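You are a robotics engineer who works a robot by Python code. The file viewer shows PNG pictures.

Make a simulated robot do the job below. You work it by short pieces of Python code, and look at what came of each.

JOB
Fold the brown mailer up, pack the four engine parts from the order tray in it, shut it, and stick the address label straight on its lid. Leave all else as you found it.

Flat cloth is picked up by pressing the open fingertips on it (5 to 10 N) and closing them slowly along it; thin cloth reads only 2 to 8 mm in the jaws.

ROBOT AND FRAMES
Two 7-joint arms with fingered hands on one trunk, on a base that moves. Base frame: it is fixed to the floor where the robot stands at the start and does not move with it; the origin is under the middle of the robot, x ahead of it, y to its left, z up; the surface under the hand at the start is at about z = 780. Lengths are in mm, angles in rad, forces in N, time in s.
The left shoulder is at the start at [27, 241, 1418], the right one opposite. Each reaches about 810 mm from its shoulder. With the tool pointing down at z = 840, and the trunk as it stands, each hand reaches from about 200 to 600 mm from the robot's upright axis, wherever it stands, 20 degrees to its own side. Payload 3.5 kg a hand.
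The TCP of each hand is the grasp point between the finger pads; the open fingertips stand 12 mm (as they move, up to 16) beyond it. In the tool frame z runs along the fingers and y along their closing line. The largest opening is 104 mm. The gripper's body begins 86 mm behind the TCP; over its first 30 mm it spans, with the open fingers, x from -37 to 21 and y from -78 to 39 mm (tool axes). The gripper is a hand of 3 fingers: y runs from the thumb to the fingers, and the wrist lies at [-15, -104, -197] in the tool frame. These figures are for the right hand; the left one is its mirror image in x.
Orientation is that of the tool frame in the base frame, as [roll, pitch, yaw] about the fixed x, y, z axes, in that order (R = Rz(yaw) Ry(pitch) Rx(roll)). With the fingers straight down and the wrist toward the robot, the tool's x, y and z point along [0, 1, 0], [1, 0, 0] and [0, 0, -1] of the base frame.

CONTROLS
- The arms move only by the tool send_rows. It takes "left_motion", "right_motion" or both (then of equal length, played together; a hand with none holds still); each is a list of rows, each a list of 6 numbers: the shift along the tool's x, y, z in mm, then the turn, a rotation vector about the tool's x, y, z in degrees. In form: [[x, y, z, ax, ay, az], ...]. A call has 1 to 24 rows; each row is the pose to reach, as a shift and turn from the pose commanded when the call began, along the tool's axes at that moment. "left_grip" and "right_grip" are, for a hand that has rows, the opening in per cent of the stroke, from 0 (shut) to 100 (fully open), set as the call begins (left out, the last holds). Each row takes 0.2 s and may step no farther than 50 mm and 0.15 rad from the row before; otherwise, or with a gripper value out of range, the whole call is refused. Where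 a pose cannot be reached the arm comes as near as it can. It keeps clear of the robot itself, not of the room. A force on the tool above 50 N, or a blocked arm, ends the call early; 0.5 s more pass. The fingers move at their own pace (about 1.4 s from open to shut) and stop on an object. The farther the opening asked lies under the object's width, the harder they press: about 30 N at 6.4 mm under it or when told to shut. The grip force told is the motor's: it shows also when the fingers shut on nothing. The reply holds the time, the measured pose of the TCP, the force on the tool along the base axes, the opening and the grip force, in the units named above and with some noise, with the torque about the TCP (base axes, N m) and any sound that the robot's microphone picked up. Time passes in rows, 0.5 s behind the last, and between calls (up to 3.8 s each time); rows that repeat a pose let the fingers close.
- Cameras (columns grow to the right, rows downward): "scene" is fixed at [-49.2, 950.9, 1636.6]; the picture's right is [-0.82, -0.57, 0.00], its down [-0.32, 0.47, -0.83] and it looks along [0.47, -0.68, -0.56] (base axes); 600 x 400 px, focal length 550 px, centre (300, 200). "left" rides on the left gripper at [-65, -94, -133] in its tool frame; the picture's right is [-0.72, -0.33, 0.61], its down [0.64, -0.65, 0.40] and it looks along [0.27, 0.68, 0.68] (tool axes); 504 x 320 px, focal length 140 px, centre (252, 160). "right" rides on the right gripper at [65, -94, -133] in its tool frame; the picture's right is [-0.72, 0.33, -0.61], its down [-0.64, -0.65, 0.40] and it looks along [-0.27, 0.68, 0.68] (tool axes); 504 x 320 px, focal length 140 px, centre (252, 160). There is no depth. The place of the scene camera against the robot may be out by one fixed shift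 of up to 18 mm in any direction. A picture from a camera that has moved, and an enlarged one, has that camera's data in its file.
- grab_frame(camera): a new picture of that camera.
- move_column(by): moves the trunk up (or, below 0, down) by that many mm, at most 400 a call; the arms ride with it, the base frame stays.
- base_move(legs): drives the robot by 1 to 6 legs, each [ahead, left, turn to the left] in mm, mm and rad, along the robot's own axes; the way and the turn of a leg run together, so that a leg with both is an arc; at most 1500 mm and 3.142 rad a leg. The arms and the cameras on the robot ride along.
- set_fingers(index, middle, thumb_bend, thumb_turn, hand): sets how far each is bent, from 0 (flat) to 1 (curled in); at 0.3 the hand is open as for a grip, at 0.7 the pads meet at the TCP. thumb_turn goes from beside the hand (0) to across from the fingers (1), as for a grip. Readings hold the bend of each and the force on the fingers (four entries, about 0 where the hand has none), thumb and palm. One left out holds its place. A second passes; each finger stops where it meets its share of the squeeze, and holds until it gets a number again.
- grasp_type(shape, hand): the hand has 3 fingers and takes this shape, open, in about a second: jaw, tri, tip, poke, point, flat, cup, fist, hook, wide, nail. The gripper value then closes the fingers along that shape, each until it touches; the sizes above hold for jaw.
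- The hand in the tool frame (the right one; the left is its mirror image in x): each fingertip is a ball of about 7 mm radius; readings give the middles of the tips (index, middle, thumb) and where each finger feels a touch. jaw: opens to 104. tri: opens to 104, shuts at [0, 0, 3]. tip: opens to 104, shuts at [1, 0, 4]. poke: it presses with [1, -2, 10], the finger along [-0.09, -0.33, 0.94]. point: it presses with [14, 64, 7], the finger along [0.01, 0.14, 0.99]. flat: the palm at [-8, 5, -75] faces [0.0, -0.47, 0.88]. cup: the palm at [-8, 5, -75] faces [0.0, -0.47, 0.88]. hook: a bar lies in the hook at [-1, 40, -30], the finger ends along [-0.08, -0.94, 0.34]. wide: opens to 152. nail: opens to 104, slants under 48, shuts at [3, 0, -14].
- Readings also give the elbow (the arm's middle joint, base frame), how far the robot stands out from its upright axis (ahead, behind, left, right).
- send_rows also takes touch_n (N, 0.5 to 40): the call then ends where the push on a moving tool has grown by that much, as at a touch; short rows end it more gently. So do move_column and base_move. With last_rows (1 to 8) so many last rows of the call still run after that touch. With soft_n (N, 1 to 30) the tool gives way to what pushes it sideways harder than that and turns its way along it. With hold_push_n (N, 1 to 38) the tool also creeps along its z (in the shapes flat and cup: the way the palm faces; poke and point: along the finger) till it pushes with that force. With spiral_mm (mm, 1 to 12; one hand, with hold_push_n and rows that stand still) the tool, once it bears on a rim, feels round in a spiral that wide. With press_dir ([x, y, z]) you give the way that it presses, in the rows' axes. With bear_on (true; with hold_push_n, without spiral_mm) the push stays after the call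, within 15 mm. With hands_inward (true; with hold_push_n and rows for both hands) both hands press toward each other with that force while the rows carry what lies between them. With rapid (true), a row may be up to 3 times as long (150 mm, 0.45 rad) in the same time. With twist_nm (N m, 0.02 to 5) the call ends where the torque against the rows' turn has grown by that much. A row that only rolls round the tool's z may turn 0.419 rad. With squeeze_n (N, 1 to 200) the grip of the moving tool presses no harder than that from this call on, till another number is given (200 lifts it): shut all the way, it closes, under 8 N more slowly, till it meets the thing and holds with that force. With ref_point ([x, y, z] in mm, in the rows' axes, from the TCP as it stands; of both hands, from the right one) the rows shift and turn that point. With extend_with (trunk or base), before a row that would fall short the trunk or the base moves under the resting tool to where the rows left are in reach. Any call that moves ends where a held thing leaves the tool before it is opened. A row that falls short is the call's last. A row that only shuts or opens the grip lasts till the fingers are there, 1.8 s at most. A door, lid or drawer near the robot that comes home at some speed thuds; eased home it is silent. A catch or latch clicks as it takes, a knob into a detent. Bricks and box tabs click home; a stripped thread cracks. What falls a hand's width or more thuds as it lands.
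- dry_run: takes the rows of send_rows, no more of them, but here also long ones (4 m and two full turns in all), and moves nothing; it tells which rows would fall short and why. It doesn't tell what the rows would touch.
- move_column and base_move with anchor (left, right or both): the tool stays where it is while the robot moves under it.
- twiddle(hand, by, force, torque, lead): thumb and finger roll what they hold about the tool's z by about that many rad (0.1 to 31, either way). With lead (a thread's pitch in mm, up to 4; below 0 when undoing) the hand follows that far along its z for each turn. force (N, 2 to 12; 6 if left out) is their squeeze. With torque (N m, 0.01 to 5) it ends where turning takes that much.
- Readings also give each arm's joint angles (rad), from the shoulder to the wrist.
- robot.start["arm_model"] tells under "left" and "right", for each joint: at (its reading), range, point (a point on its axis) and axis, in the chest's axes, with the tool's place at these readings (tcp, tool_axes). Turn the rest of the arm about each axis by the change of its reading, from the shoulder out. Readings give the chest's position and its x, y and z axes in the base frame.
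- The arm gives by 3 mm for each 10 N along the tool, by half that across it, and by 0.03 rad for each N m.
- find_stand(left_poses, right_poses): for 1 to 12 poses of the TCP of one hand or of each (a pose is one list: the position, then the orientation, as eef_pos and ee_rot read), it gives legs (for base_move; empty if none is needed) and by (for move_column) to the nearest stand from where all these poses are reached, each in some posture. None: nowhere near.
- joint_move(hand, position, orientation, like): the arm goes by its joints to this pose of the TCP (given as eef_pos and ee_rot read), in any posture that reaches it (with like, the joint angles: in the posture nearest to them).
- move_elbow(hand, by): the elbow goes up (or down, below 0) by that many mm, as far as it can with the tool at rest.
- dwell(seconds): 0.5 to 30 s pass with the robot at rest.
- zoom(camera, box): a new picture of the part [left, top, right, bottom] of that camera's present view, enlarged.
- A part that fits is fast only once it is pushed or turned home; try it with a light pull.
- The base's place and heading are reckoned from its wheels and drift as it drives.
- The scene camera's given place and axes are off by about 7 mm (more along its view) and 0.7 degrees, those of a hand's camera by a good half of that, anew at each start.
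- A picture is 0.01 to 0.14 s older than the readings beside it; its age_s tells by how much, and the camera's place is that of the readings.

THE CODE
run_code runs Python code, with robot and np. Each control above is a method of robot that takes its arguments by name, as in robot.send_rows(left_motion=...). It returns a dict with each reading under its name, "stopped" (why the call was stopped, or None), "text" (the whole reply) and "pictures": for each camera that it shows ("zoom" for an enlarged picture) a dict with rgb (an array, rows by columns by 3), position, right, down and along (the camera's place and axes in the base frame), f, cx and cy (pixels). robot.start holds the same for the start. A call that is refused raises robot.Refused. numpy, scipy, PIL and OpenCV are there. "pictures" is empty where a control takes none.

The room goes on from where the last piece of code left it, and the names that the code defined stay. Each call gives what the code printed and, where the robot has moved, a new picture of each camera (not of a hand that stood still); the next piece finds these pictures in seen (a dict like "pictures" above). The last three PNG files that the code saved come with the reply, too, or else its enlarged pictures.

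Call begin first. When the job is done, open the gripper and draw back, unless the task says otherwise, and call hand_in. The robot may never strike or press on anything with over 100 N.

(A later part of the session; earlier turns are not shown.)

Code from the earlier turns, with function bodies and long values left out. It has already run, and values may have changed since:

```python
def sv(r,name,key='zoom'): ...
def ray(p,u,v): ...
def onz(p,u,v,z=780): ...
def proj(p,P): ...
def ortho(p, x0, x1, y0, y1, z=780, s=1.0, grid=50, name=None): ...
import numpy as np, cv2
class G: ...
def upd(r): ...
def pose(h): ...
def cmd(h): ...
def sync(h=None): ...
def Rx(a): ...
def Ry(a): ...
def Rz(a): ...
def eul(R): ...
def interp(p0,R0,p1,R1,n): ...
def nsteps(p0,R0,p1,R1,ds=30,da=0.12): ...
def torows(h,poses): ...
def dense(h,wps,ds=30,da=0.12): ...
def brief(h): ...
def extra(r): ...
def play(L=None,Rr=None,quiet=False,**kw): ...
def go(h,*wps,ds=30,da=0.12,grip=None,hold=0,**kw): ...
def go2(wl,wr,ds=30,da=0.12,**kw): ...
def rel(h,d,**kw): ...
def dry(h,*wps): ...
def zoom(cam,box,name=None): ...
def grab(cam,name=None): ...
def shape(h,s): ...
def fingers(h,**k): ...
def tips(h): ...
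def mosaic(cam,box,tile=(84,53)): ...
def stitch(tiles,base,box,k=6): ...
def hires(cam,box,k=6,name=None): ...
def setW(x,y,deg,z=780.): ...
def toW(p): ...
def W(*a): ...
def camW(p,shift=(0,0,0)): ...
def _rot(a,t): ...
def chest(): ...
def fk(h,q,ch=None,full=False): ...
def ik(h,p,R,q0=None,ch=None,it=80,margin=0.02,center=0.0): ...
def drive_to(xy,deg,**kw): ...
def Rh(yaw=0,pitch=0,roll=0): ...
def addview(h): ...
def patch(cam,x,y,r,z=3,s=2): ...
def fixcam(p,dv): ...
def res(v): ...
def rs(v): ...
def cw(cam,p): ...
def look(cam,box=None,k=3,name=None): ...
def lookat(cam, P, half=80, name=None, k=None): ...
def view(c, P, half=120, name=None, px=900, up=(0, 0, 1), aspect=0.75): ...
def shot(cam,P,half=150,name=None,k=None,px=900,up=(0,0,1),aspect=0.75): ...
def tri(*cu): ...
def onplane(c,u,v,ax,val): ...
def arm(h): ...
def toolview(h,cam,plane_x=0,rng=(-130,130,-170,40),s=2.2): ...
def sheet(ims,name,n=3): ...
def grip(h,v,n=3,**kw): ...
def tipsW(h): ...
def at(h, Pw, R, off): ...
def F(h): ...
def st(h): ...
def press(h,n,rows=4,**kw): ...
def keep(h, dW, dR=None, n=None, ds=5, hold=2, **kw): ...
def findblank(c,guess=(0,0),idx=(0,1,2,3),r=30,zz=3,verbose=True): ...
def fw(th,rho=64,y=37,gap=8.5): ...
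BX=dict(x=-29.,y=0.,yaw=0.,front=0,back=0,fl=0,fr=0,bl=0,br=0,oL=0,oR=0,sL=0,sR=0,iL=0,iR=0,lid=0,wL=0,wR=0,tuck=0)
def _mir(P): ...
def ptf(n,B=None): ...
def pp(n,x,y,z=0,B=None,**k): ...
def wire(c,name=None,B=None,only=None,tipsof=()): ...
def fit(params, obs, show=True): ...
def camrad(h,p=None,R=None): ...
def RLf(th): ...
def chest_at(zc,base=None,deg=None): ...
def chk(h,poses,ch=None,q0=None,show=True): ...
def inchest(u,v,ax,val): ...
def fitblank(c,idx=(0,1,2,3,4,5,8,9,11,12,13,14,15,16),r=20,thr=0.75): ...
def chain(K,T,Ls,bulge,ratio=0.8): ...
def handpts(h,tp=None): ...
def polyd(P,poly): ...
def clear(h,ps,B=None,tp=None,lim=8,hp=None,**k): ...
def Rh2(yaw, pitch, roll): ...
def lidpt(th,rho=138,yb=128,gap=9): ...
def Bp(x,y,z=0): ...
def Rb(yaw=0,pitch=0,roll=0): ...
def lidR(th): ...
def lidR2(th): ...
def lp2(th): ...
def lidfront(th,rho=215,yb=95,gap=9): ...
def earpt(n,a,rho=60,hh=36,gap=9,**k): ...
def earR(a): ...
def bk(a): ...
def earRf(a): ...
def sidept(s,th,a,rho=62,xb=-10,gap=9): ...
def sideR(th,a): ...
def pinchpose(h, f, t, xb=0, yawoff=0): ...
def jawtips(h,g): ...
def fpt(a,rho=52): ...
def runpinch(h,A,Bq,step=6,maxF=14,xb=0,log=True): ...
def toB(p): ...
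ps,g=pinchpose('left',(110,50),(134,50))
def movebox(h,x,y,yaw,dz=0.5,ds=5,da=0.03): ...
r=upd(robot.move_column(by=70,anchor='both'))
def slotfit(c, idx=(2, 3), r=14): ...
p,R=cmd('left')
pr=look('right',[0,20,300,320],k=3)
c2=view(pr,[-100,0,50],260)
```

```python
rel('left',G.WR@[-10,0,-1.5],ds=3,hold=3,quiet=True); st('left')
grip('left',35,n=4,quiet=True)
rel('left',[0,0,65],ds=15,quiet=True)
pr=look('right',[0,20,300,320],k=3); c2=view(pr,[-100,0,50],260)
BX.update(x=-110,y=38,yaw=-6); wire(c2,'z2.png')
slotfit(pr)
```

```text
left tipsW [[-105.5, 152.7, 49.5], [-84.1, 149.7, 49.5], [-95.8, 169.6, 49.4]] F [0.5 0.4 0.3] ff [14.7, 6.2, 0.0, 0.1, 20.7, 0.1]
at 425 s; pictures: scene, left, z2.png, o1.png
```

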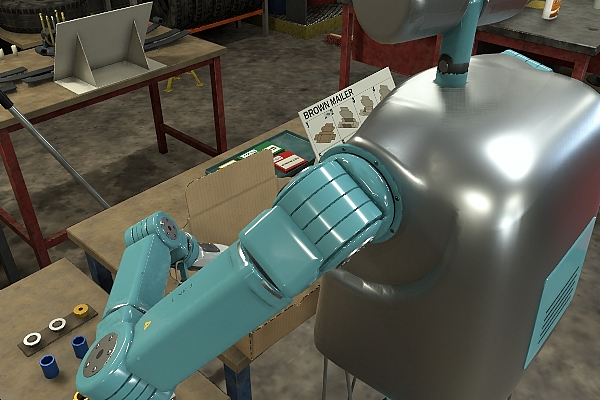

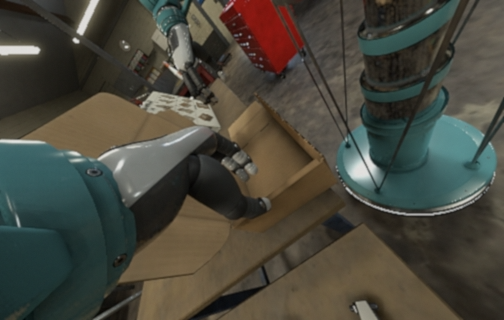

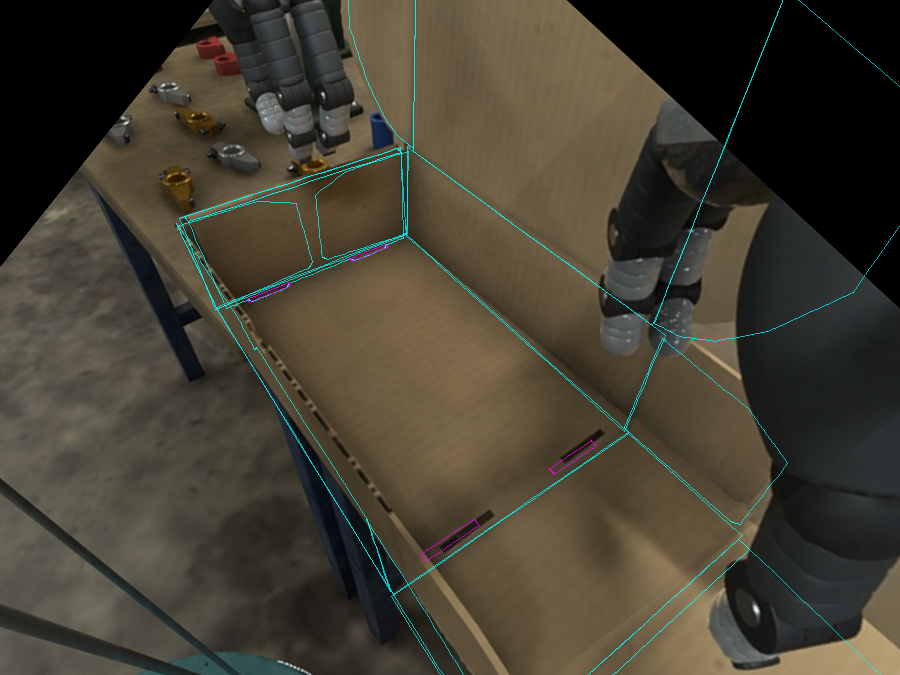

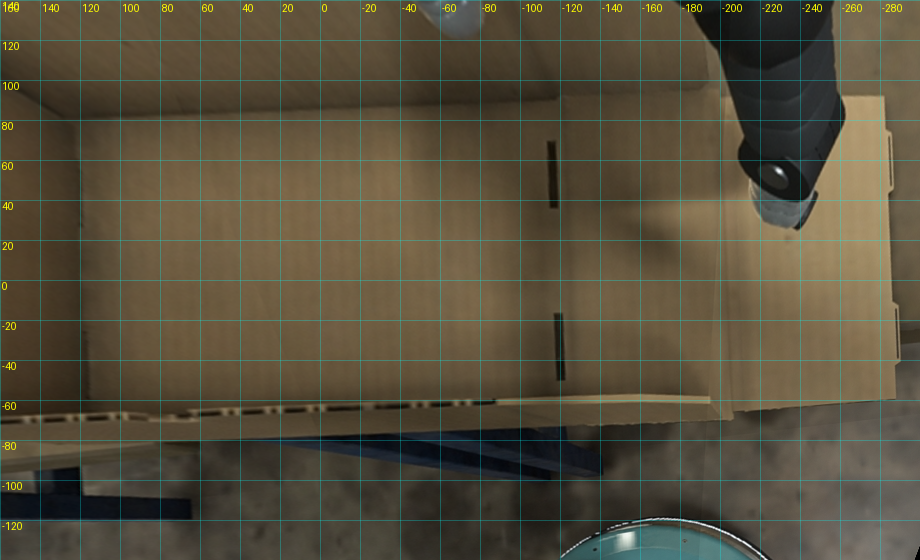

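```python
BX.update(x=-104.9,y=38.1,yaw=-3.7,front=89)
go('left',(W(Bp(0,38,125)),Rb(-78)),grip=72,quiet=True)
print(clear('left',(W(Bp(0,38,15)),Rb(-78)),lim=20))
go('left',(W(Bp(0,38,24)),Rb(-78)),ds=20,quiet=True)
go('left',(W(Bp(0,38,8)),Rb(-78)),ds=4,touch_n=3,quiet=True); st('left')
go('right',(W(-140,-230,150),Rh(65,15)),quiet=True)
shape('right','point'); offPR=np.array(G.S['right_fingertips'][0])
def earRR(a): return Rb(np.interp(a,[0,60,132],[78,72,70]),np.interp(a,[0,90,132],[22,20,12]))
def earRRf(a): return Rb(np.interp(a,[0,60,132],[80,82,88]),np.interp(a,[0,90,132],[22,18,10]))
def cardgap(h,ps):
    nm,Q,r=handpts(h); Q=toW(Q@ps[1].T+ps[0]); m=(Q[:,1]-r<-295)
    return None if not m.any() else round(float((((-22+0.42*Q[m,2])-Q[m,0])*0.92-r[m]).min()))
for n,RF in(('br',earRR),('fr',earRRf)):
    P=[]
    for a in(-22,0,45,90,132):
        ps=at('right',earpt(n,a),RF(a),offPR); P.append(ps); print(n,a,clear('right',ps,**{n:max(a,0)},lim=5),camrad('right',*ps),cardgap('right',ps))
    chk('right',P)
pl=look('left',[200,0,504,320],k=3); c1=view(pl,[-100,-100,40],200); wire(c1,'z1.png');
```

```text
{'mid3-base': -0.0, 'idx3-base': 0.8, 'th3-base': 2.1, 'mid3-table': 3.1, 'idx3-table': 3.9, 'th3-table': 5.2, 'mid2-base': 13.6, 'mid2-table': 16.7, 'idx2-base': 17.6}
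left tipsW [[-103.9, 33.1, 11.4], [-86.3, 35.0, 10.7], [-109.4, 122.6, 12.5]] F [-0.9  0.7  0. ] ff [0.0, 0.6, 0.1, 0.0, 0.1, 0.0]
right point [[15.1, 67.6, -3.0], [-10.7, -6.9, -55.2], [18.9, 34.5, -27.8]] [0.25, 0.98, 1.0, 0.66] 
br -22 {} (497, 583) 6
br 0 {'idx2-br': -4.0, 'idx3-br': -2.2, 'idx1-br': 3.5} (485, 571) 26
br 45 {'idx3-br': 0.5, 'idx2-br': 4.7} (429, 515) 81
br 90 {'idx3-br': 0.5} (376, 461) 110
br 132 {'idx3-br': 0.5} (348, 431) 131
[(0, np.float64(0.0)), (0, np.float64(0.0)), (0, np.float64(0.0)), (0, np.float64(0.0)), (0, np.float64(0.0))]
fr -22 {} (358, 435) 210
fr 0 {'idx2-fr': 0.1, 'idx3-fr': 0.5} (375, 454) 190
fr 45 {'idx3-fr': 0.5} (393, 473) 146
fr 90 {'idx3-fr': 0.5} (386, 467) 118
fr 132 {'idx3-fr': 0.5} (353, 430) 133
[(0, np.float64(0.0)), (0, np.float64(0.0)), (0, np.float64(0.0)), (0, np.float64(0.0)), (0, np.float64(0.0))]
at 433 s; pictures: scene, right, left, z1.png
```

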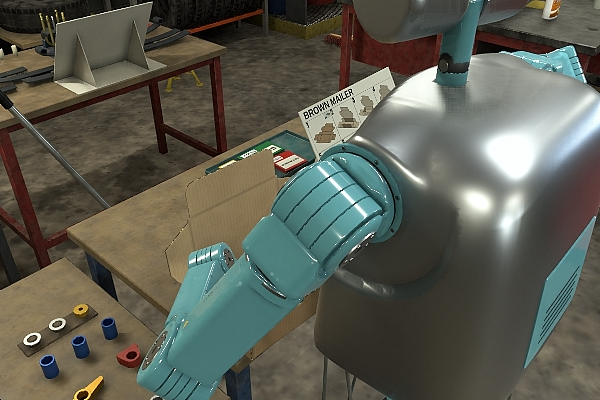

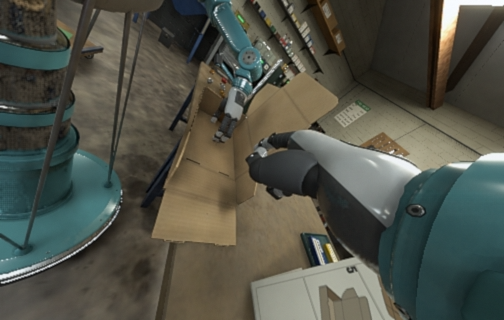

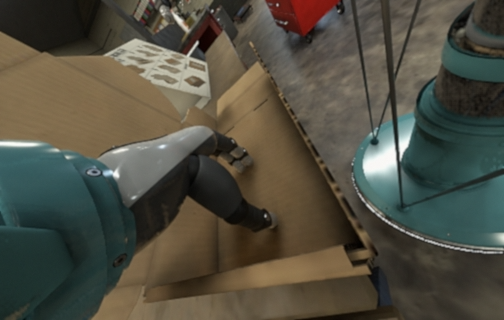

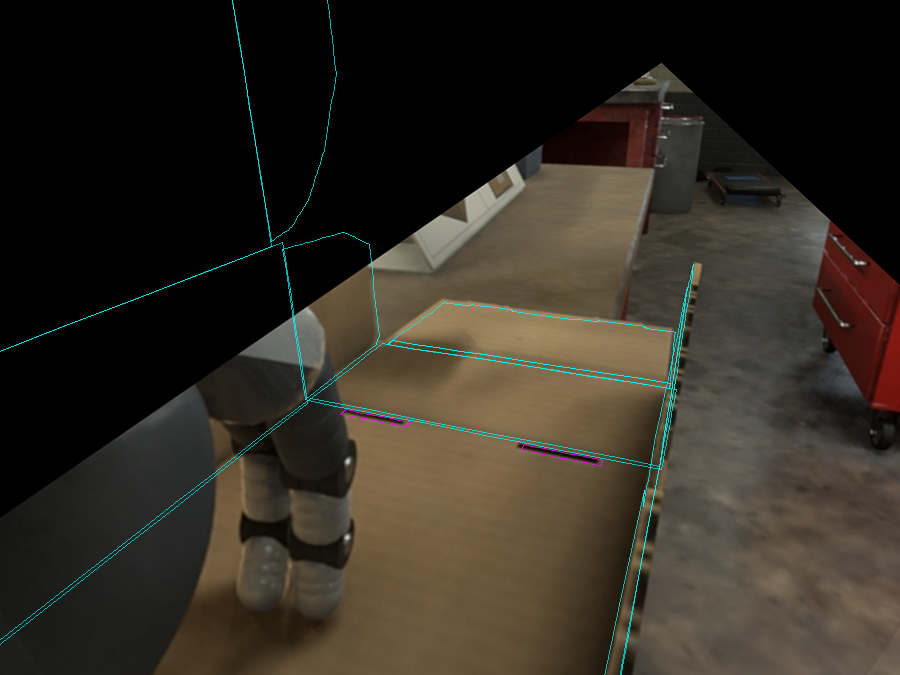

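```python
cs=cw('scene',robot.start['pictures']['scene'])
A=onplane(cs,341,218,2,2); print(A,[onplane(cs,299,111,1,A[1]+d) for d in(0,8)])
print(onplane(cs,415,166,2,2))
def earRR(a): return Rb(np.interp(a,[-20,0,40,132],[66,68,72,70]),np.interp(a,[0,90,132],[18,18,12]))
for a in(-20,-10,0,20):
    ps=at('right',earpt('br',a,rho=65),earRR(a),offPR); print(a,clear('right',ps,br=max(a,0),lim=5),cardgap('right',ps))
wp=[at('right',Bp(40,-235,100),earRR(-20),offPR),at('right',Bp(100,-225,42),earRR(-20),offPR),at('right',Bp(114,-205,38),earRR(-20),offPR),at('right',earpt('br',-20,rho=65),earRR(-20),offPR)]
print([(cardgap('right',w),clear('right',w,lim=4)) for w in dense('right',wp)])
```

```text
[ -14.7 -316.5    2. ] [array([ 135.9, -316.5,  263.8]), array([ 128.7, -308.5,  268.8])]
[ -15.3 -679.3    2. ]
-20 {} 36
-10 {'idx2-br': 3.4} 42
0 {'idx2-br': -5.9, 'idx3-br': -3.7} 51
20 {'idx2-br': -0.4, 'idx3-br': 0.1} 68
[(174, {}), (153, {}), (133, {}), (112, {}), (88, {}), (62, {}), (38, {}), (29, {}), (36, {})]
at 433 s; pictures: none, as the robot has not moved
```

```python
press('left',16,rows=10,bear_on=True,quiet=True); st('left')
go('right',*wp,ds=20,quiet=True); st('right'); arm('right')
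for aa in([-5,12,30,45],[60,75,90],[105,120,134]):
    go('right',*[at('right',earpt('br',a,rho=np.interp(a,[0,40],[65,60]),back=87),earRR(a),offPR) for a in aa],ds=6,hold=2,quiet=True); st('right')
c1=shot('left',[-70,-70,50],130); wire(c1,'z1.png',B=dict(BX,br=134))
go('right',*[at('right',earpt('br',a),earRR(a),offPR) for a in (115,98,80,68)],ds=8,hold=3,quiet=True); st('right')
BX.update(br=88)
c2=shot('left',[-70,-70,50],130); wire(c2,'z2.png');
```

```text
left tipsW [[-103.0, 32.7, 11.6], [-85.9, 34.7, 11.8], [-109.6, 122.0, 11.5]] F [-3.8  4.  17. ] ff [0.0, 10.2, 0.1, 0.0, 7.1, 0.0]
right tipsW [[-0.5, -151.9, 32.9], [-19.3, -236.5, 65.5], [-22.0, -184.4, 49.2]] F [ 1.4  0.4 -0.9] ff [0.0, 0.0, 0.0, 0.0, 0.1, 0.1]
right q [0.39, 0.74, -0.74, 1.25, 1.96, -0.72, -1.52] elbowW [-321.7 -410.   298.1] wristW [ -78.5 -360.7  168.7]
right tipsW [[-70.1, -140.3, 35.1], [-78.2, -225.5, 67.6], [-86.0, -173.9, 51.4]] F [1.3 0.1 0.2] ff [1.0, 0.0, 0.0, 0.0, 0.0, 0.1]
right tipsW [[-91.4, -96.9, 35.7], [-101.0, -184.3, 67.8], [-108.2, -132.6, 51.9]] F [-0.1 -0.8  0.2] ff [0.7, 0.0, 0.0, 0.0, 0.1, 0.0]
right tipsW [[-76.9, -53.8, 36.5], [-86.2, -135.2, 77.6], [-93.6, -85.2, 57.0]] F [-0.2 -0.4  0.2] ff [1.1, 0.1, 0.1, 0.0, 0.0, 0.0]
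right tipsW [[-82.7, -119.5, 36.2], [-92.8, -206.0, 68.3], [-100.2, -154.3, 52.3]] F [ 0.2 -0.2  0. ] ff [0.1, 0.0, 0.1, 0.0, 0.0, 0.1]
at 450 s; pictures: scene, right, left, z1.png, z2.png
```

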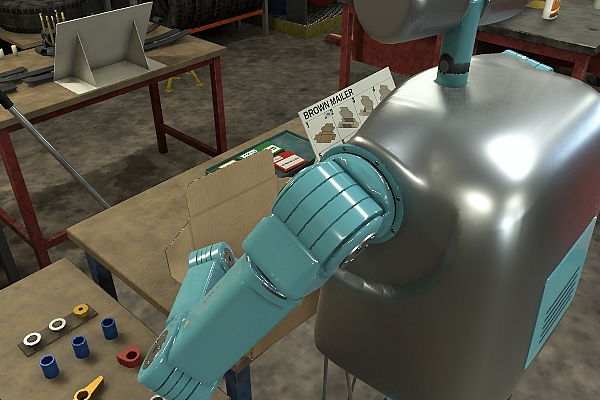

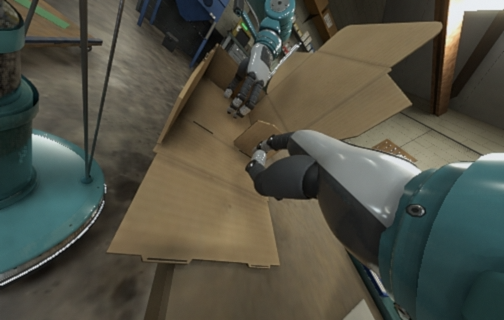

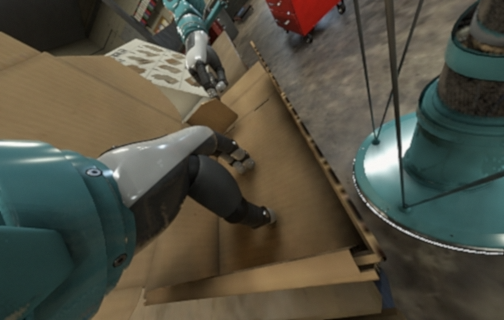

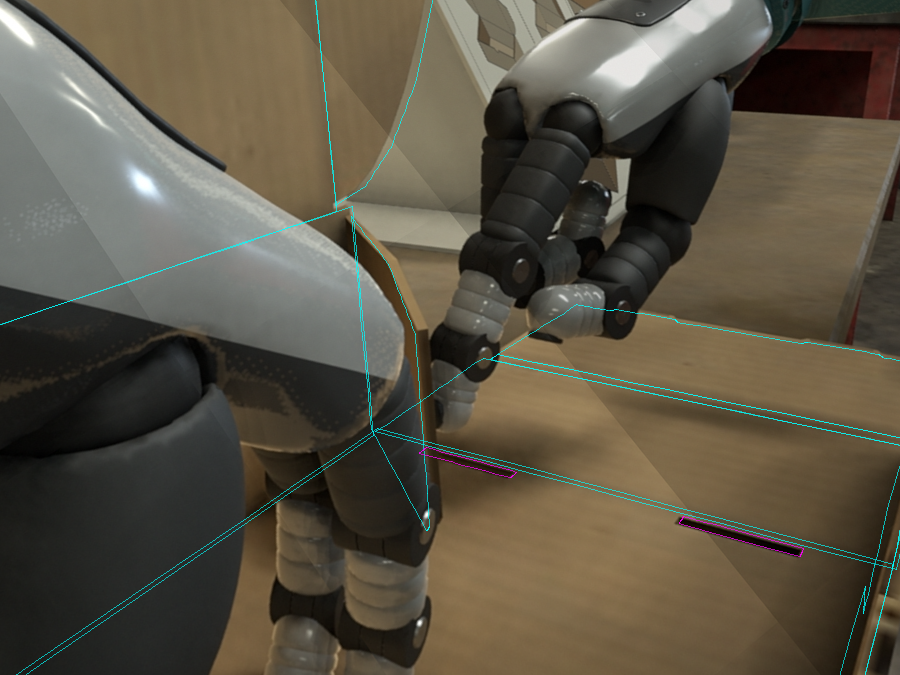

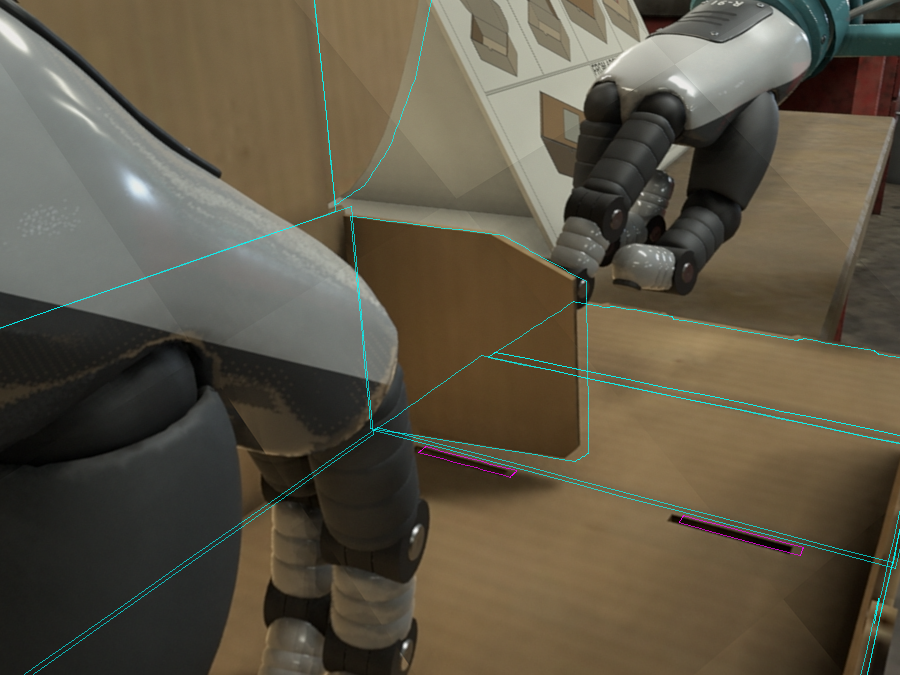

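```python
BX['x']+=1.5
wp=[at('right',Bp(-20,-215,70),earRRf(0),offPR),at('right',Bp(-60,-225,100),earRRf(0),offPR),at('right',Bp(-118,-205,100),earRRf(0),offPR),at('right',earpt('fr',-24,hh=34),earRRf(0),offPR)]
print([clear('right',w,lim=4) for w in dense('right',wp)])
go('right',*wp,ds=20,quiet=True); st('right'); arm('right')
for aa in([-5,12,30,45],[60,75,90],[105,120,134]):
    go('right',*[at('right',earpt('fr',a,hh=34,front=89),earRRf(a),offPR) for a in aa],ds=6,hold=2,quiet=True); st('right')
go('right',*[at('right',earpt('fr',a,hh=34),earRRf(a),offPR) for a in (115,98,80)],at('right',Bp(-20,-200,60),earRRf(80),offPR),ds=8,hold=3,quiet=True); st('right')
BX.update(fr=89)
c2=shot('left',[-110,-80,50],130); wire(c2,'z2.png')
c3=shot('right',[-110,-80,40],130); wire(c3,'z3.png');
```

```text
[{}, {}, {}, {}, {}, {}, {}, {}, {}, {}, {}]
right tipsW [[-228.8, -130.0, 31.8], [-226.4, -219.0, 58.1], [-241.1, -168.0, 45.2]] F [-0.2  0.2  0.2] ff [0.1, 0.1, 0.1, 0.1, 0.0, 0.0]
right q [-0.19, 0.99, -0.64, 1.73, 2.18, -0.61, -1.92] elbowW [-439.5 -464.4  333.9] wristW [-255.  -360.   151.2]
right tipsW [[-159.3, -132.5, 30.6], [-153.6, -220.2, 60.2], [-170.3, -170.3, 45.9]] F [-1.3 -1.2  0.3] ff [0.9, 0.0, 0.1, 0.0, 0.1, 0.1]
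right tipsW [[-132.9, -96.7, 30.1], [-123.6, -181.5, 63.0], [-142.7, -132.9, 47.3]] F [-1.  -1.1 -0.1] ff [0.8, 0.0, 0.1, 0.0, 0.0, 0.1]
right tipsW [[-140.6, -49.3, 33.2], [-124.0, -129.9, 76.9], [-146.6, -85.4, 54.6]] F [ 0.1 -0.9  0. ] ff [1.1, 0.1, 0.0, 0.0, 0.0, 0.0]
right tipsW [[-136.1, -166.2, 57.0], [-126.4, -251.4, 87.5], [-144.7, -202.4, 71.8]] F [ 0.2 -0.5  0.3] ff [0.1, 0.0, 0.1, 0.0, 0.0, 0.0]
at 466 s; pictures: scene, right, left, z2.png, z3.png
```

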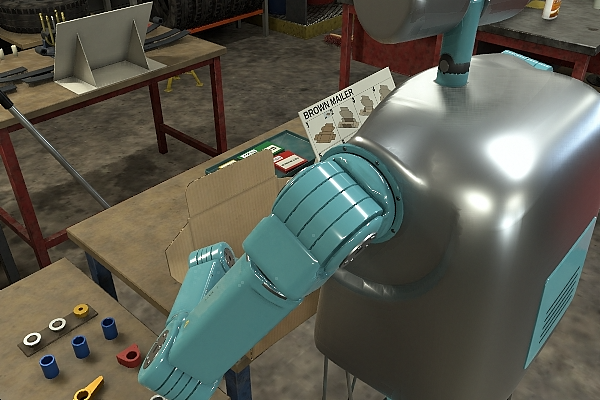

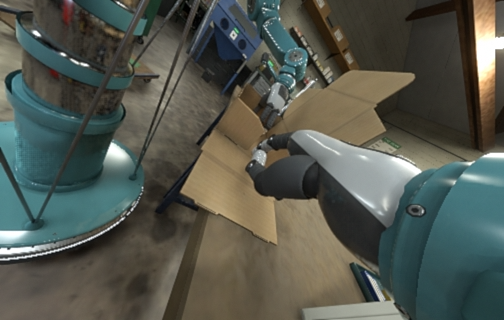

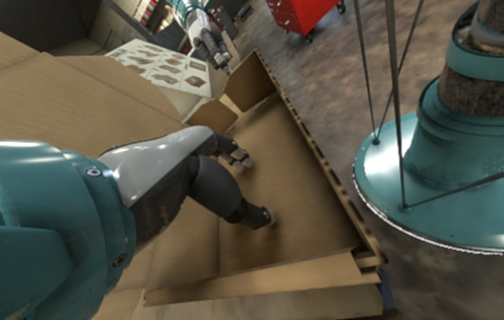

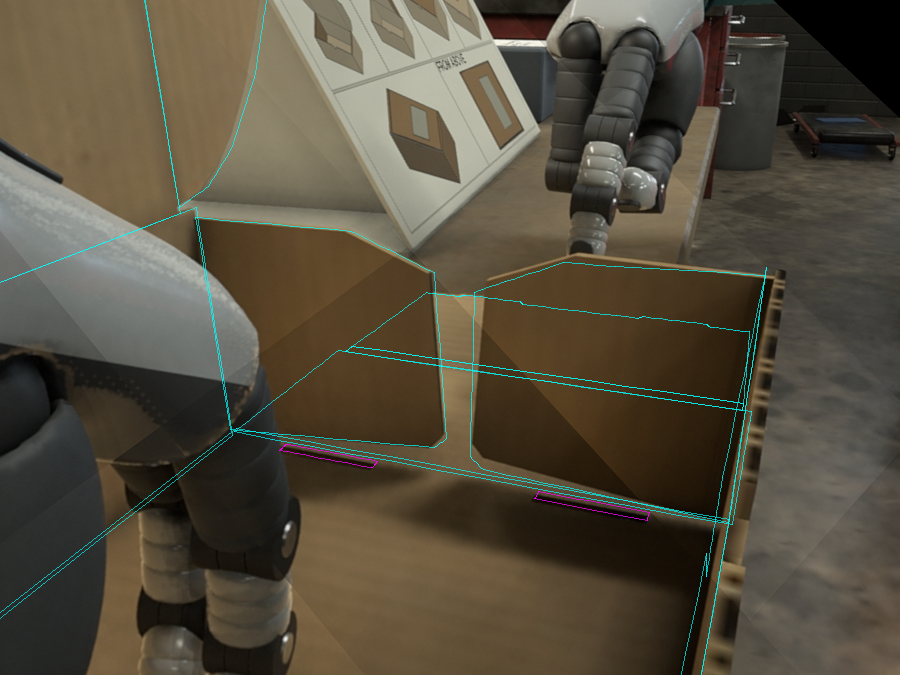

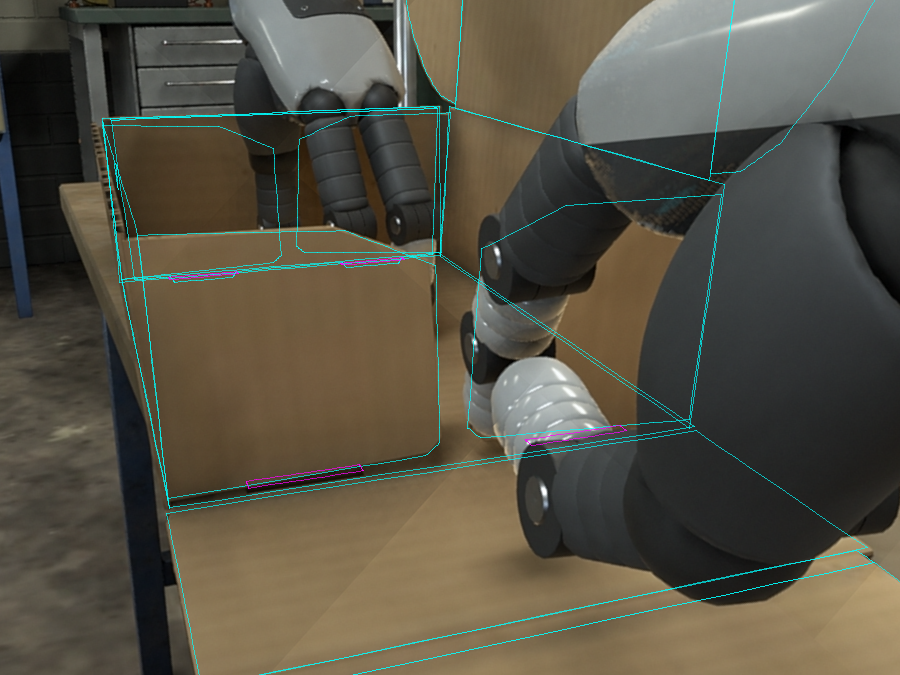

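```python
BX.update(front=86,fr=89)
pr=look('right',[120,120,330,320],k=4); ortho(pr,-260,-60,-400,-100,z=1.5,s=3,grid=20,name='o1.png')
go('right',at('right',Bp(-110,-300,70),Rb(60,25),offPR),quiet=True)
shape('right','flat'); fingers('right',index=0.0,middle=0.0)
tr=np.array(G.S['right_fingertips']); offRM=tr[1]; off2R=(tr[0]+tr[1])/2
def sideRR(th,a): return Rb(np.interp(th,[0,40],[56,66]),np.interp(th+a,[0,90,190],[36,25,-5]))
def rpt(th,a): return sidept('R',th,a,xb=np.interp(th,[8,35],[-63,-12]))
def rpose(th,a): return at('right',rpt(th,a),sideRR(th,a),offRM+(off2R-offRM)*np.interp(th,[8,35],[0,1]))
P=[]
for th,a in[(-2,0),(8,0),(20,0),(35,0),(70,0),(90,0),(90,30),(90,60),(90,100)]:
    ps=rpose(th,a); P.append(ps); k=dict(oR=th,sR=a/2,iR=a/2)
    print(th,a,rpt(th,a),clear('right',ps,**k),{n:v for n,v in clear('left',pose('left'),lim=15,**k).items() if 'iR' in n},camrad('right',*ps))
chk('right',P);
```

```text
right flat [[13.2, 94.8, -23.7], [-10.7, 98.8, -12.3], [42.5, 57.4, -48.2]] [0.01, 0.06, 0.33, 0.1] 
right [[11.9, 96.2, -24.1], [-11.0, 105.5, -20.1], [39.9, 56.6, -46.2]] [0.0, 0.0, 0.7, 0.0] [0.1, 0.1, 0.1, 0.0, 0.0, 0.1] 
-2 0 [-183.6 -225.4  -12.4] {'mid2-iR': -7.5, 'mid3-iR': -7.0, 'idx3-iR': 7.2} {} (388, 479)
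8 0 [-183.6 -225.6   12.7] {'mid2-iR': -5.2, 'mid3-iR': -4.7, 'idx3-iR': 6.8} {} (396, 486)
20 0 [-160.6 -221.7   42.2] {'mid2-iR': -2.5, 'mid3-iR': -2.0, 'idx3-iR': 1.2, 'idx2-iR': 3.8} {} (413, 502)
35 0 [-131.4 -208.3   76.5] {'mid3-iR': 0.0, 'idx3-iR': 0.9, 'mid2-iR': 1.2, 'idx2-iR': 7.2} {} (428, 517)
70 0 [-127.2 -143.3  133.4] {'mid3-iR': 0.3, 'idx3-iR': 0.6} {} (376, 464)
90 0 [-124.   -94.8  145.1] {'mid3-iR': 0.4, 'idx3-iR': 0.5} {} (335, 423)
90 30 [-121.9  -62.7  141.5] {'mid3-iR': 0.1, 'idx3-iR': 0.8} {} (307, 392)
90 60 [-120.2  -36.3  122.6] {'mid3-iR': -0.7, 'idx3-iR': 1.6} {} (284, 365)
90 100 [-119.3  -21.6   82.7] {'mid3-iR': -2.0, 'idx3-iR': 3.0} {} (268, 347)
[(0, np.float64(0.0)), (0, np.float64(0.0)), (0, np.float64(0.0)), (0, np.float64(0.0)), (0, np.float64(0.0)), (0, np.float64(0.0)), (0, np.float64(0.0)), (0, np.float64(0.0)), (0, np.float64(0.0))]
at 470 s; pictures: scene, right, o1.png
```

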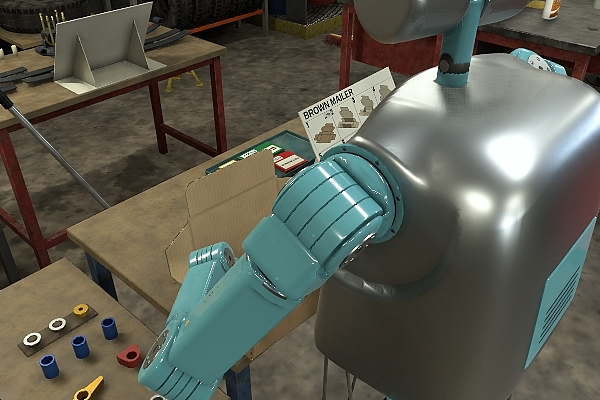

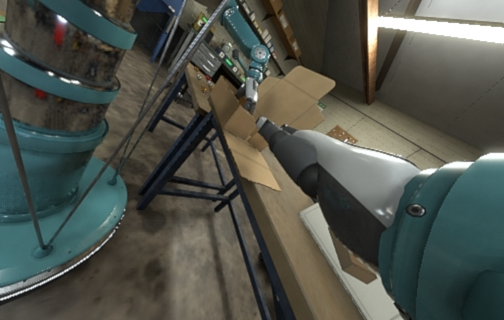

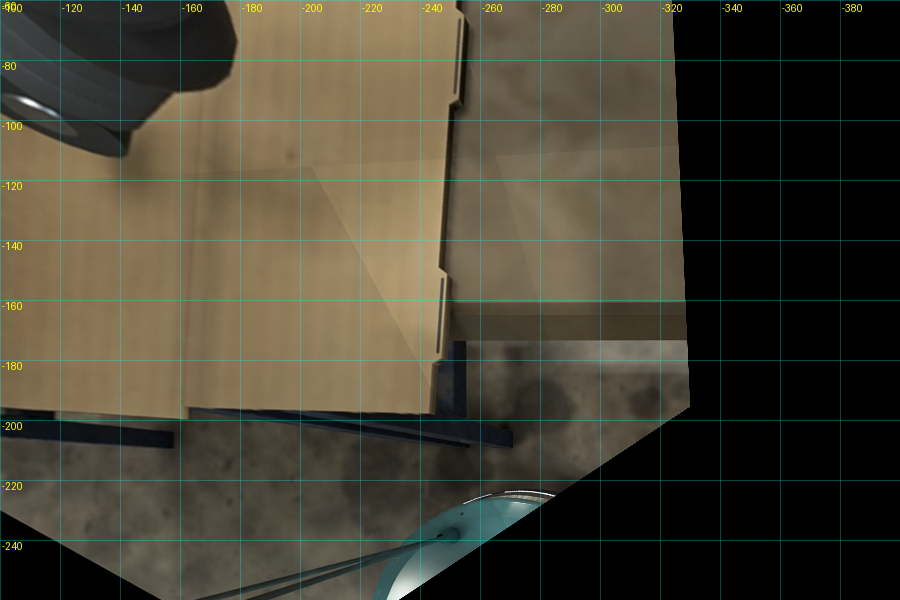

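```python
R0=sideRR(0,0)
go('right',at('right',[-215,-268,30],R0,offRM),at('right',[-212,-265,-17],R0,offRM),ds=15,quiet=True); st('right')
go('right',at('right',[-183.6,-226,-17],R0,offRM),ds=8,touch_n=4,quiet=True); st('right'); arm('right')
for tt in([(0,0),(8,0),(20,0)],[(35,0),(50,0),(62,0)]):
    go('right',*[rpose(t,a) for t,a in tt],ds=8,hold=2,quiet=True); st('right')
c2=shot('left',[-110,-120,80],150); wire(c2,'z2.png',B=dict(BX,oR=54,sR=9,iR=9))
c3=shot('right',[-110,-140,70],150); wire(c3,'z3.png',B=dict(BX,oR=54,sR=9,iR=9));
```

```text
right tipsW [[-236.6, -257.4, -19.5], [-212.4, -263.6, -17.2], [-286.3, -275.8, -25.1]] F [-0.6  0.8  1.4] ff [0.1, 0.0, 0.1, 0.1, 0.1, 0.1]
right tipsW [[-207.6, -218.3, -19.4], [-183.4, -224.4, -17.1], [-257.2, -236.8, -24.8]] F [-0.3  0.5  1.1] ff [0.0, 0.0, 0.0, 0.1, 0.1, 0.0]
right q [-0.19, 0.47, -0.08, 0.74, 2.34, -1.25, -2.52] elbowW [-456.7 -354.9  243.2] wristW [-346.7 -443.9    1.7]
right tipsW [[-178.1, -218.6, 40.7], [-154.4, -221.2, 39.4], [-226.3, -241.3, 35.9]] F [-1.  -0.3 -1.7] ff [1.0, 0.1, 0.0, 0.0, 0.1, 0.0]
right tipsW [[-141.7, -160.9, 130.1], [-113.9, -164.7, 124.2], [-185.7, -190.2, 124.3]] F [-0.2 -1.1  0. ] ff [0.8, 0.1, 0.0, 0.0, 0.0, 0.0]
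at 481 s; pictures: scene, right, z2.png, z3.png
```

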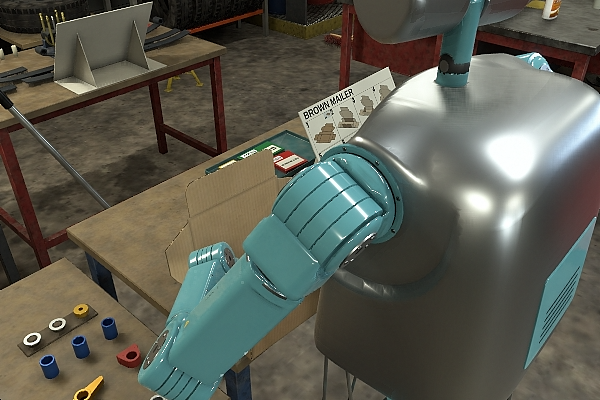

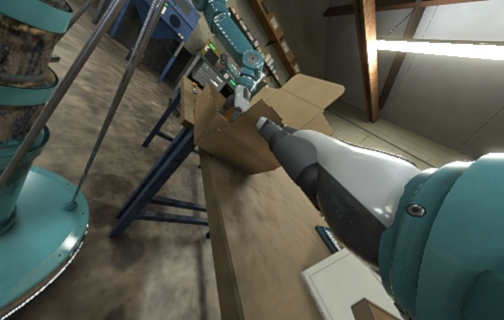

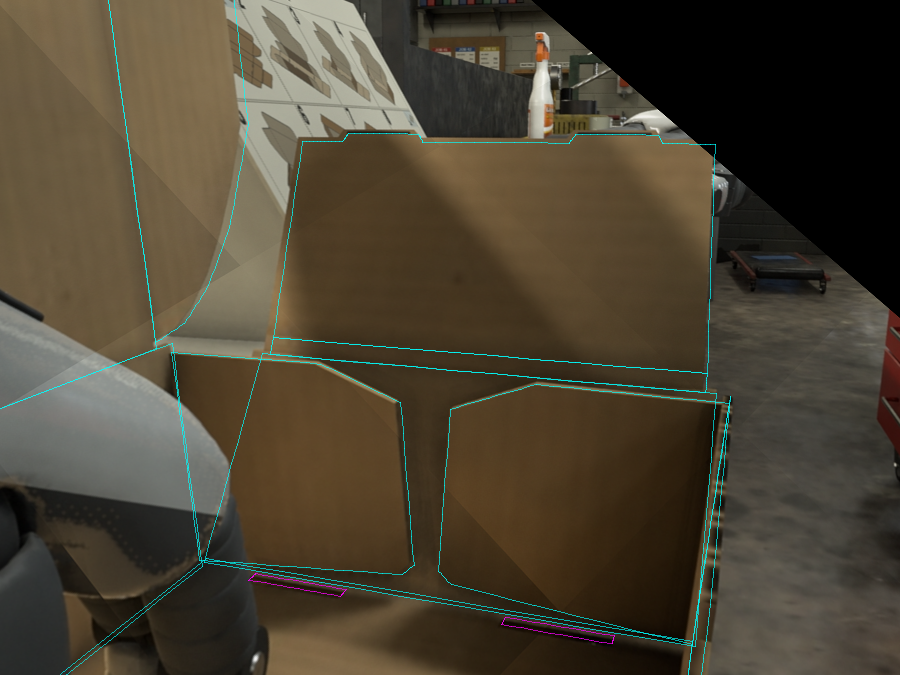

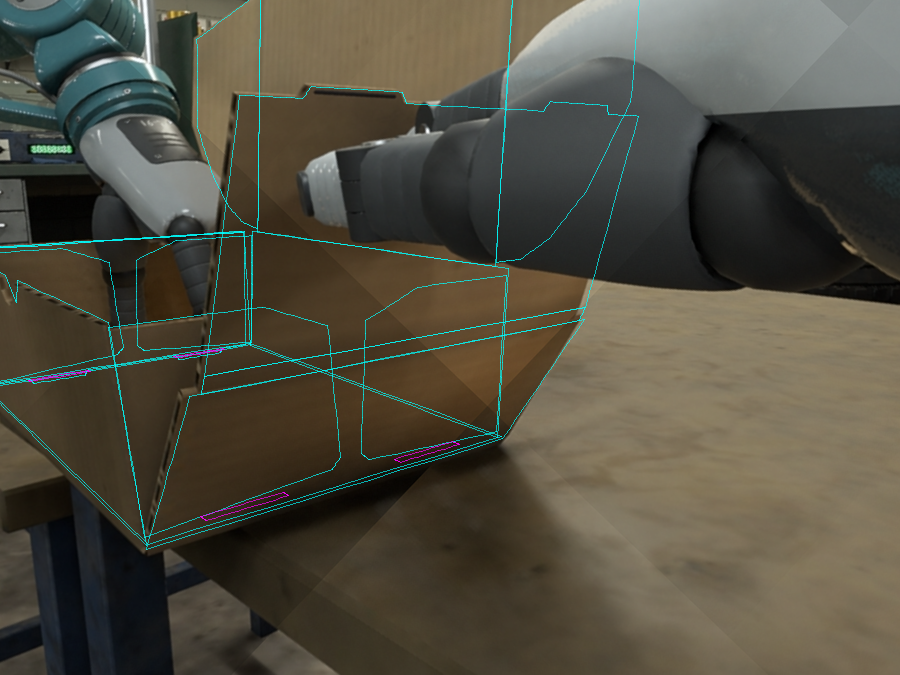

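```python
for tt in([(70,0),(80,0),(90,0),(90,15)],[(90,30),(90,45),(90,60)],[(90,75),(90,90),(90,105)]):
    r=go('right',*[rpose(t,a) for t,a in tt],ds=6,hold=2,quiet=True,touch_n=6); st('right')
    if r['stopped']: print(r['stopped']); break
c1=shot('left',[-110,-80,60],140); wire(c1,'z1.png',B=dict(BX,oR=90,sR=48,iR=48))
go('right',*[rpose(t,a) for t,a in[(90,80),(90,55),(90,30),(85,5),(68,0),(58,0)]],ds=10,quiet=True); st('right')
go('right',at('right',Bp(-10,-235,170),Rb(80,10),off2R),quiet=True)
shape('right','jaw'); grip('right',60,n=3,quiet=True,squeeze_n=20); G.lastg=60
c2=shot('left',[-110,-100,80],150); wire(c2,'z2.png',B=dict(BX,oR=68,sR=25,iR=40))
seq=[((140,135),(192,79),(66,72)),((126,120),(178,66),(66,72)),((100,111),(152,62),(78,78)),((72,96),(135,62),(90,84)),(fpt(100),(134.5,57),(90,100)),(fpt(115),(134.5,51),(90,115)),(fpt(130),(135,46),(90,130)),((82,40),(135.5,38),(90,145)),((85,19),(136,26),(90,158))]
P=[]
for f,t,(th,a) in seq:
    ps,g=pinchpose('right',f,t); P.append(ps); print(np.round(f),t,round(g),cardgap('right',ps),clear('right',ps,tp=jawtips('right',g),oR=th,sR=a/2,iR=a/2,lim=2))
chk('right',P);
```

```text
right tipsW [[-137.2, -76.0, 147.1], [-112.8, -76.0, 148.1], [-182.6, -102.6, 152.8]] F [ 0.1 -0.4  1.8] ff [0.0, 1.3, 0.0, 0.0, 0.1, 0.1]
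  !short right 4.0 0.006
right tipsW [[-136.1, -29.9, 127.5], [-108.5, -31.2, 125.9], [-179.4, -56.5, 140.3]] F [ 0.6 -0.5  1.9] ff [0.1, 1.5, 0.1, 0.0, 0.0, 0.1]
right tipsW [[-130.7, -21.0, 80.3], [-108.9, -26.8, 70.6], [-173.7, -41.2, 105.3]] F [0.3 0.2 1.4] ff [0.1, 1.4, 0.0, 0.0, 0.0, 0.0]
right tipsW [[-140.2, -168.8, 119.0], [-113.6, -169.5, 127.0], [-186.7, -195.5, 118.7]] F [0.3 0.  0.8] ff [0.7, 0.1, 0.0, 0.0, 0.1, 0.0]
right jaw [[6.3, 58.5, 3.0], [-11.3, 61.9, 3.7], [9.0, -50.6, 3.6]] [0.3, 0.28, 0.32, 0.88] 
[140 135] (192, 79) 60 102 {}
[126 120] (178, 66) 59 97 {'mid3-iR': 1.6, 'idx3-iR': 2.0}
[100 111] (152, 62) 55 97 {'idx3-iR': 0.6, 'mid3-iR': 0.9}
[72 96] (135, 62) 55 112 {'idx3-iR': -2.4, 'mid3-iR': -2.1, 'th3-oR': 1.5}
[69. 80.] (134.5, 57) 53 None {'idx3-iR': -3.8, 'mid3-iR': -3.5, 'th3-oR': 1.0}
[70. 66.] (134.5, 51) 50 None {'idx3-iR': -3.1, 'mid3-iR': -2.9, 'th3-oR': 1.0}
[75. 53.] (135, 46) 45 None {'mid3-iR': -2.5, 'idx3-iR': -2.3, 'th3-oR': 1.5}
[82 40] (135.5, 38) 38 None {'idx3-iR': -2.3, 'mid3-iR': -2.3}
[85 19] (136, 26) 36 None {'th1-oR': -2.0, 'th1-sR': -2.0, 'idx3-iR': -0.5, 'mid3-iR': -0.5, 'th2-oR': 0.0, 'th2-sR': 0.0}
[(0, np.float64(0.0)), (0, np.float64(0.0)), (0, np.float64(0.0)), (0, np.float64(0.0)), (0, np.float64(0.0)), (0, np.float64(0.0)), (0, np.float64(0.0)), (0, np.float64(0.0)), (0, np.float64(0.0))]
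at 499 s; pictures: scene, right, z1.png, z2.png
```

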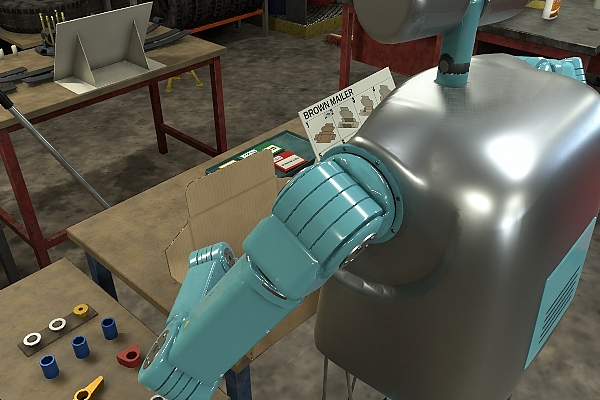

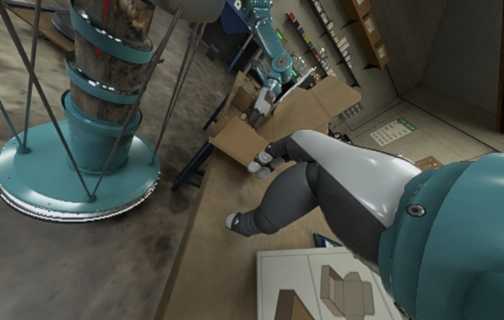

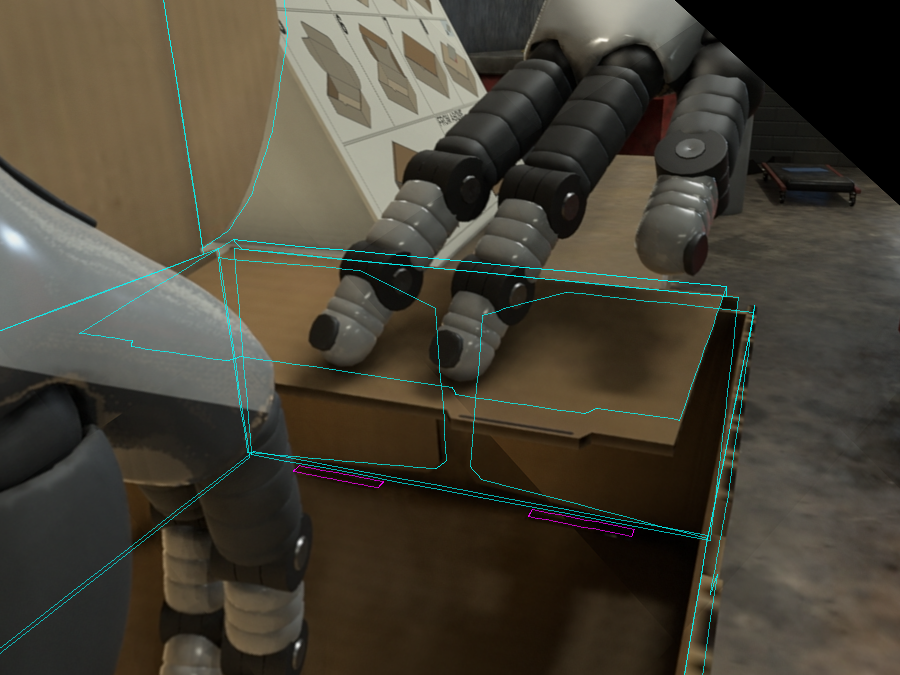

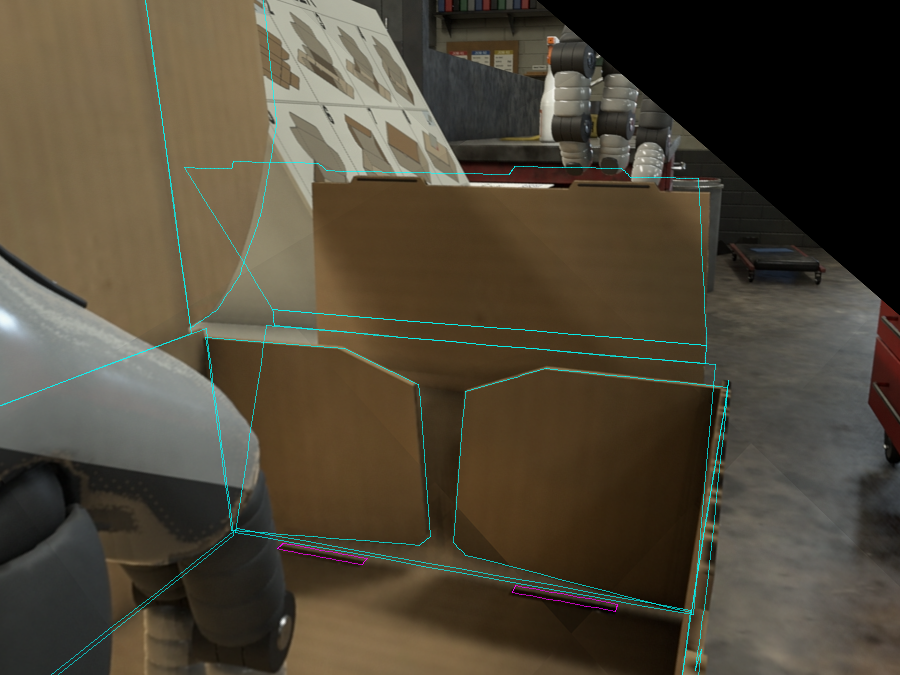

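```python
c3=shot('right',[-110,-140,60],130)
BX.update(oR=45,sR=20,iR=30)
fit(['oR','iR'],[(c2,313,183,'iR',75.7,-285.5),(c2,709,192,'iR',-75.7,-285.5)])
wire(c2,'z2.png'); wire(c3,'z3.png'); st('right')
```

```text
{'oR': 34.6, 'iR': 43.0} resid mm [-0.1 -0.2  0.8  0.3]
right tipsW [[-148.3, -251.2, 132.8], [-131.8, -254.0, 132.5], [-161.3, -326.8, 120.2]] F [-0.9  0.2  0. ] ff [0.0, 0.1, 0.1, 0.1, 0.0, 0.0]
at 499 s; pictures: z2.png, z3.png
```

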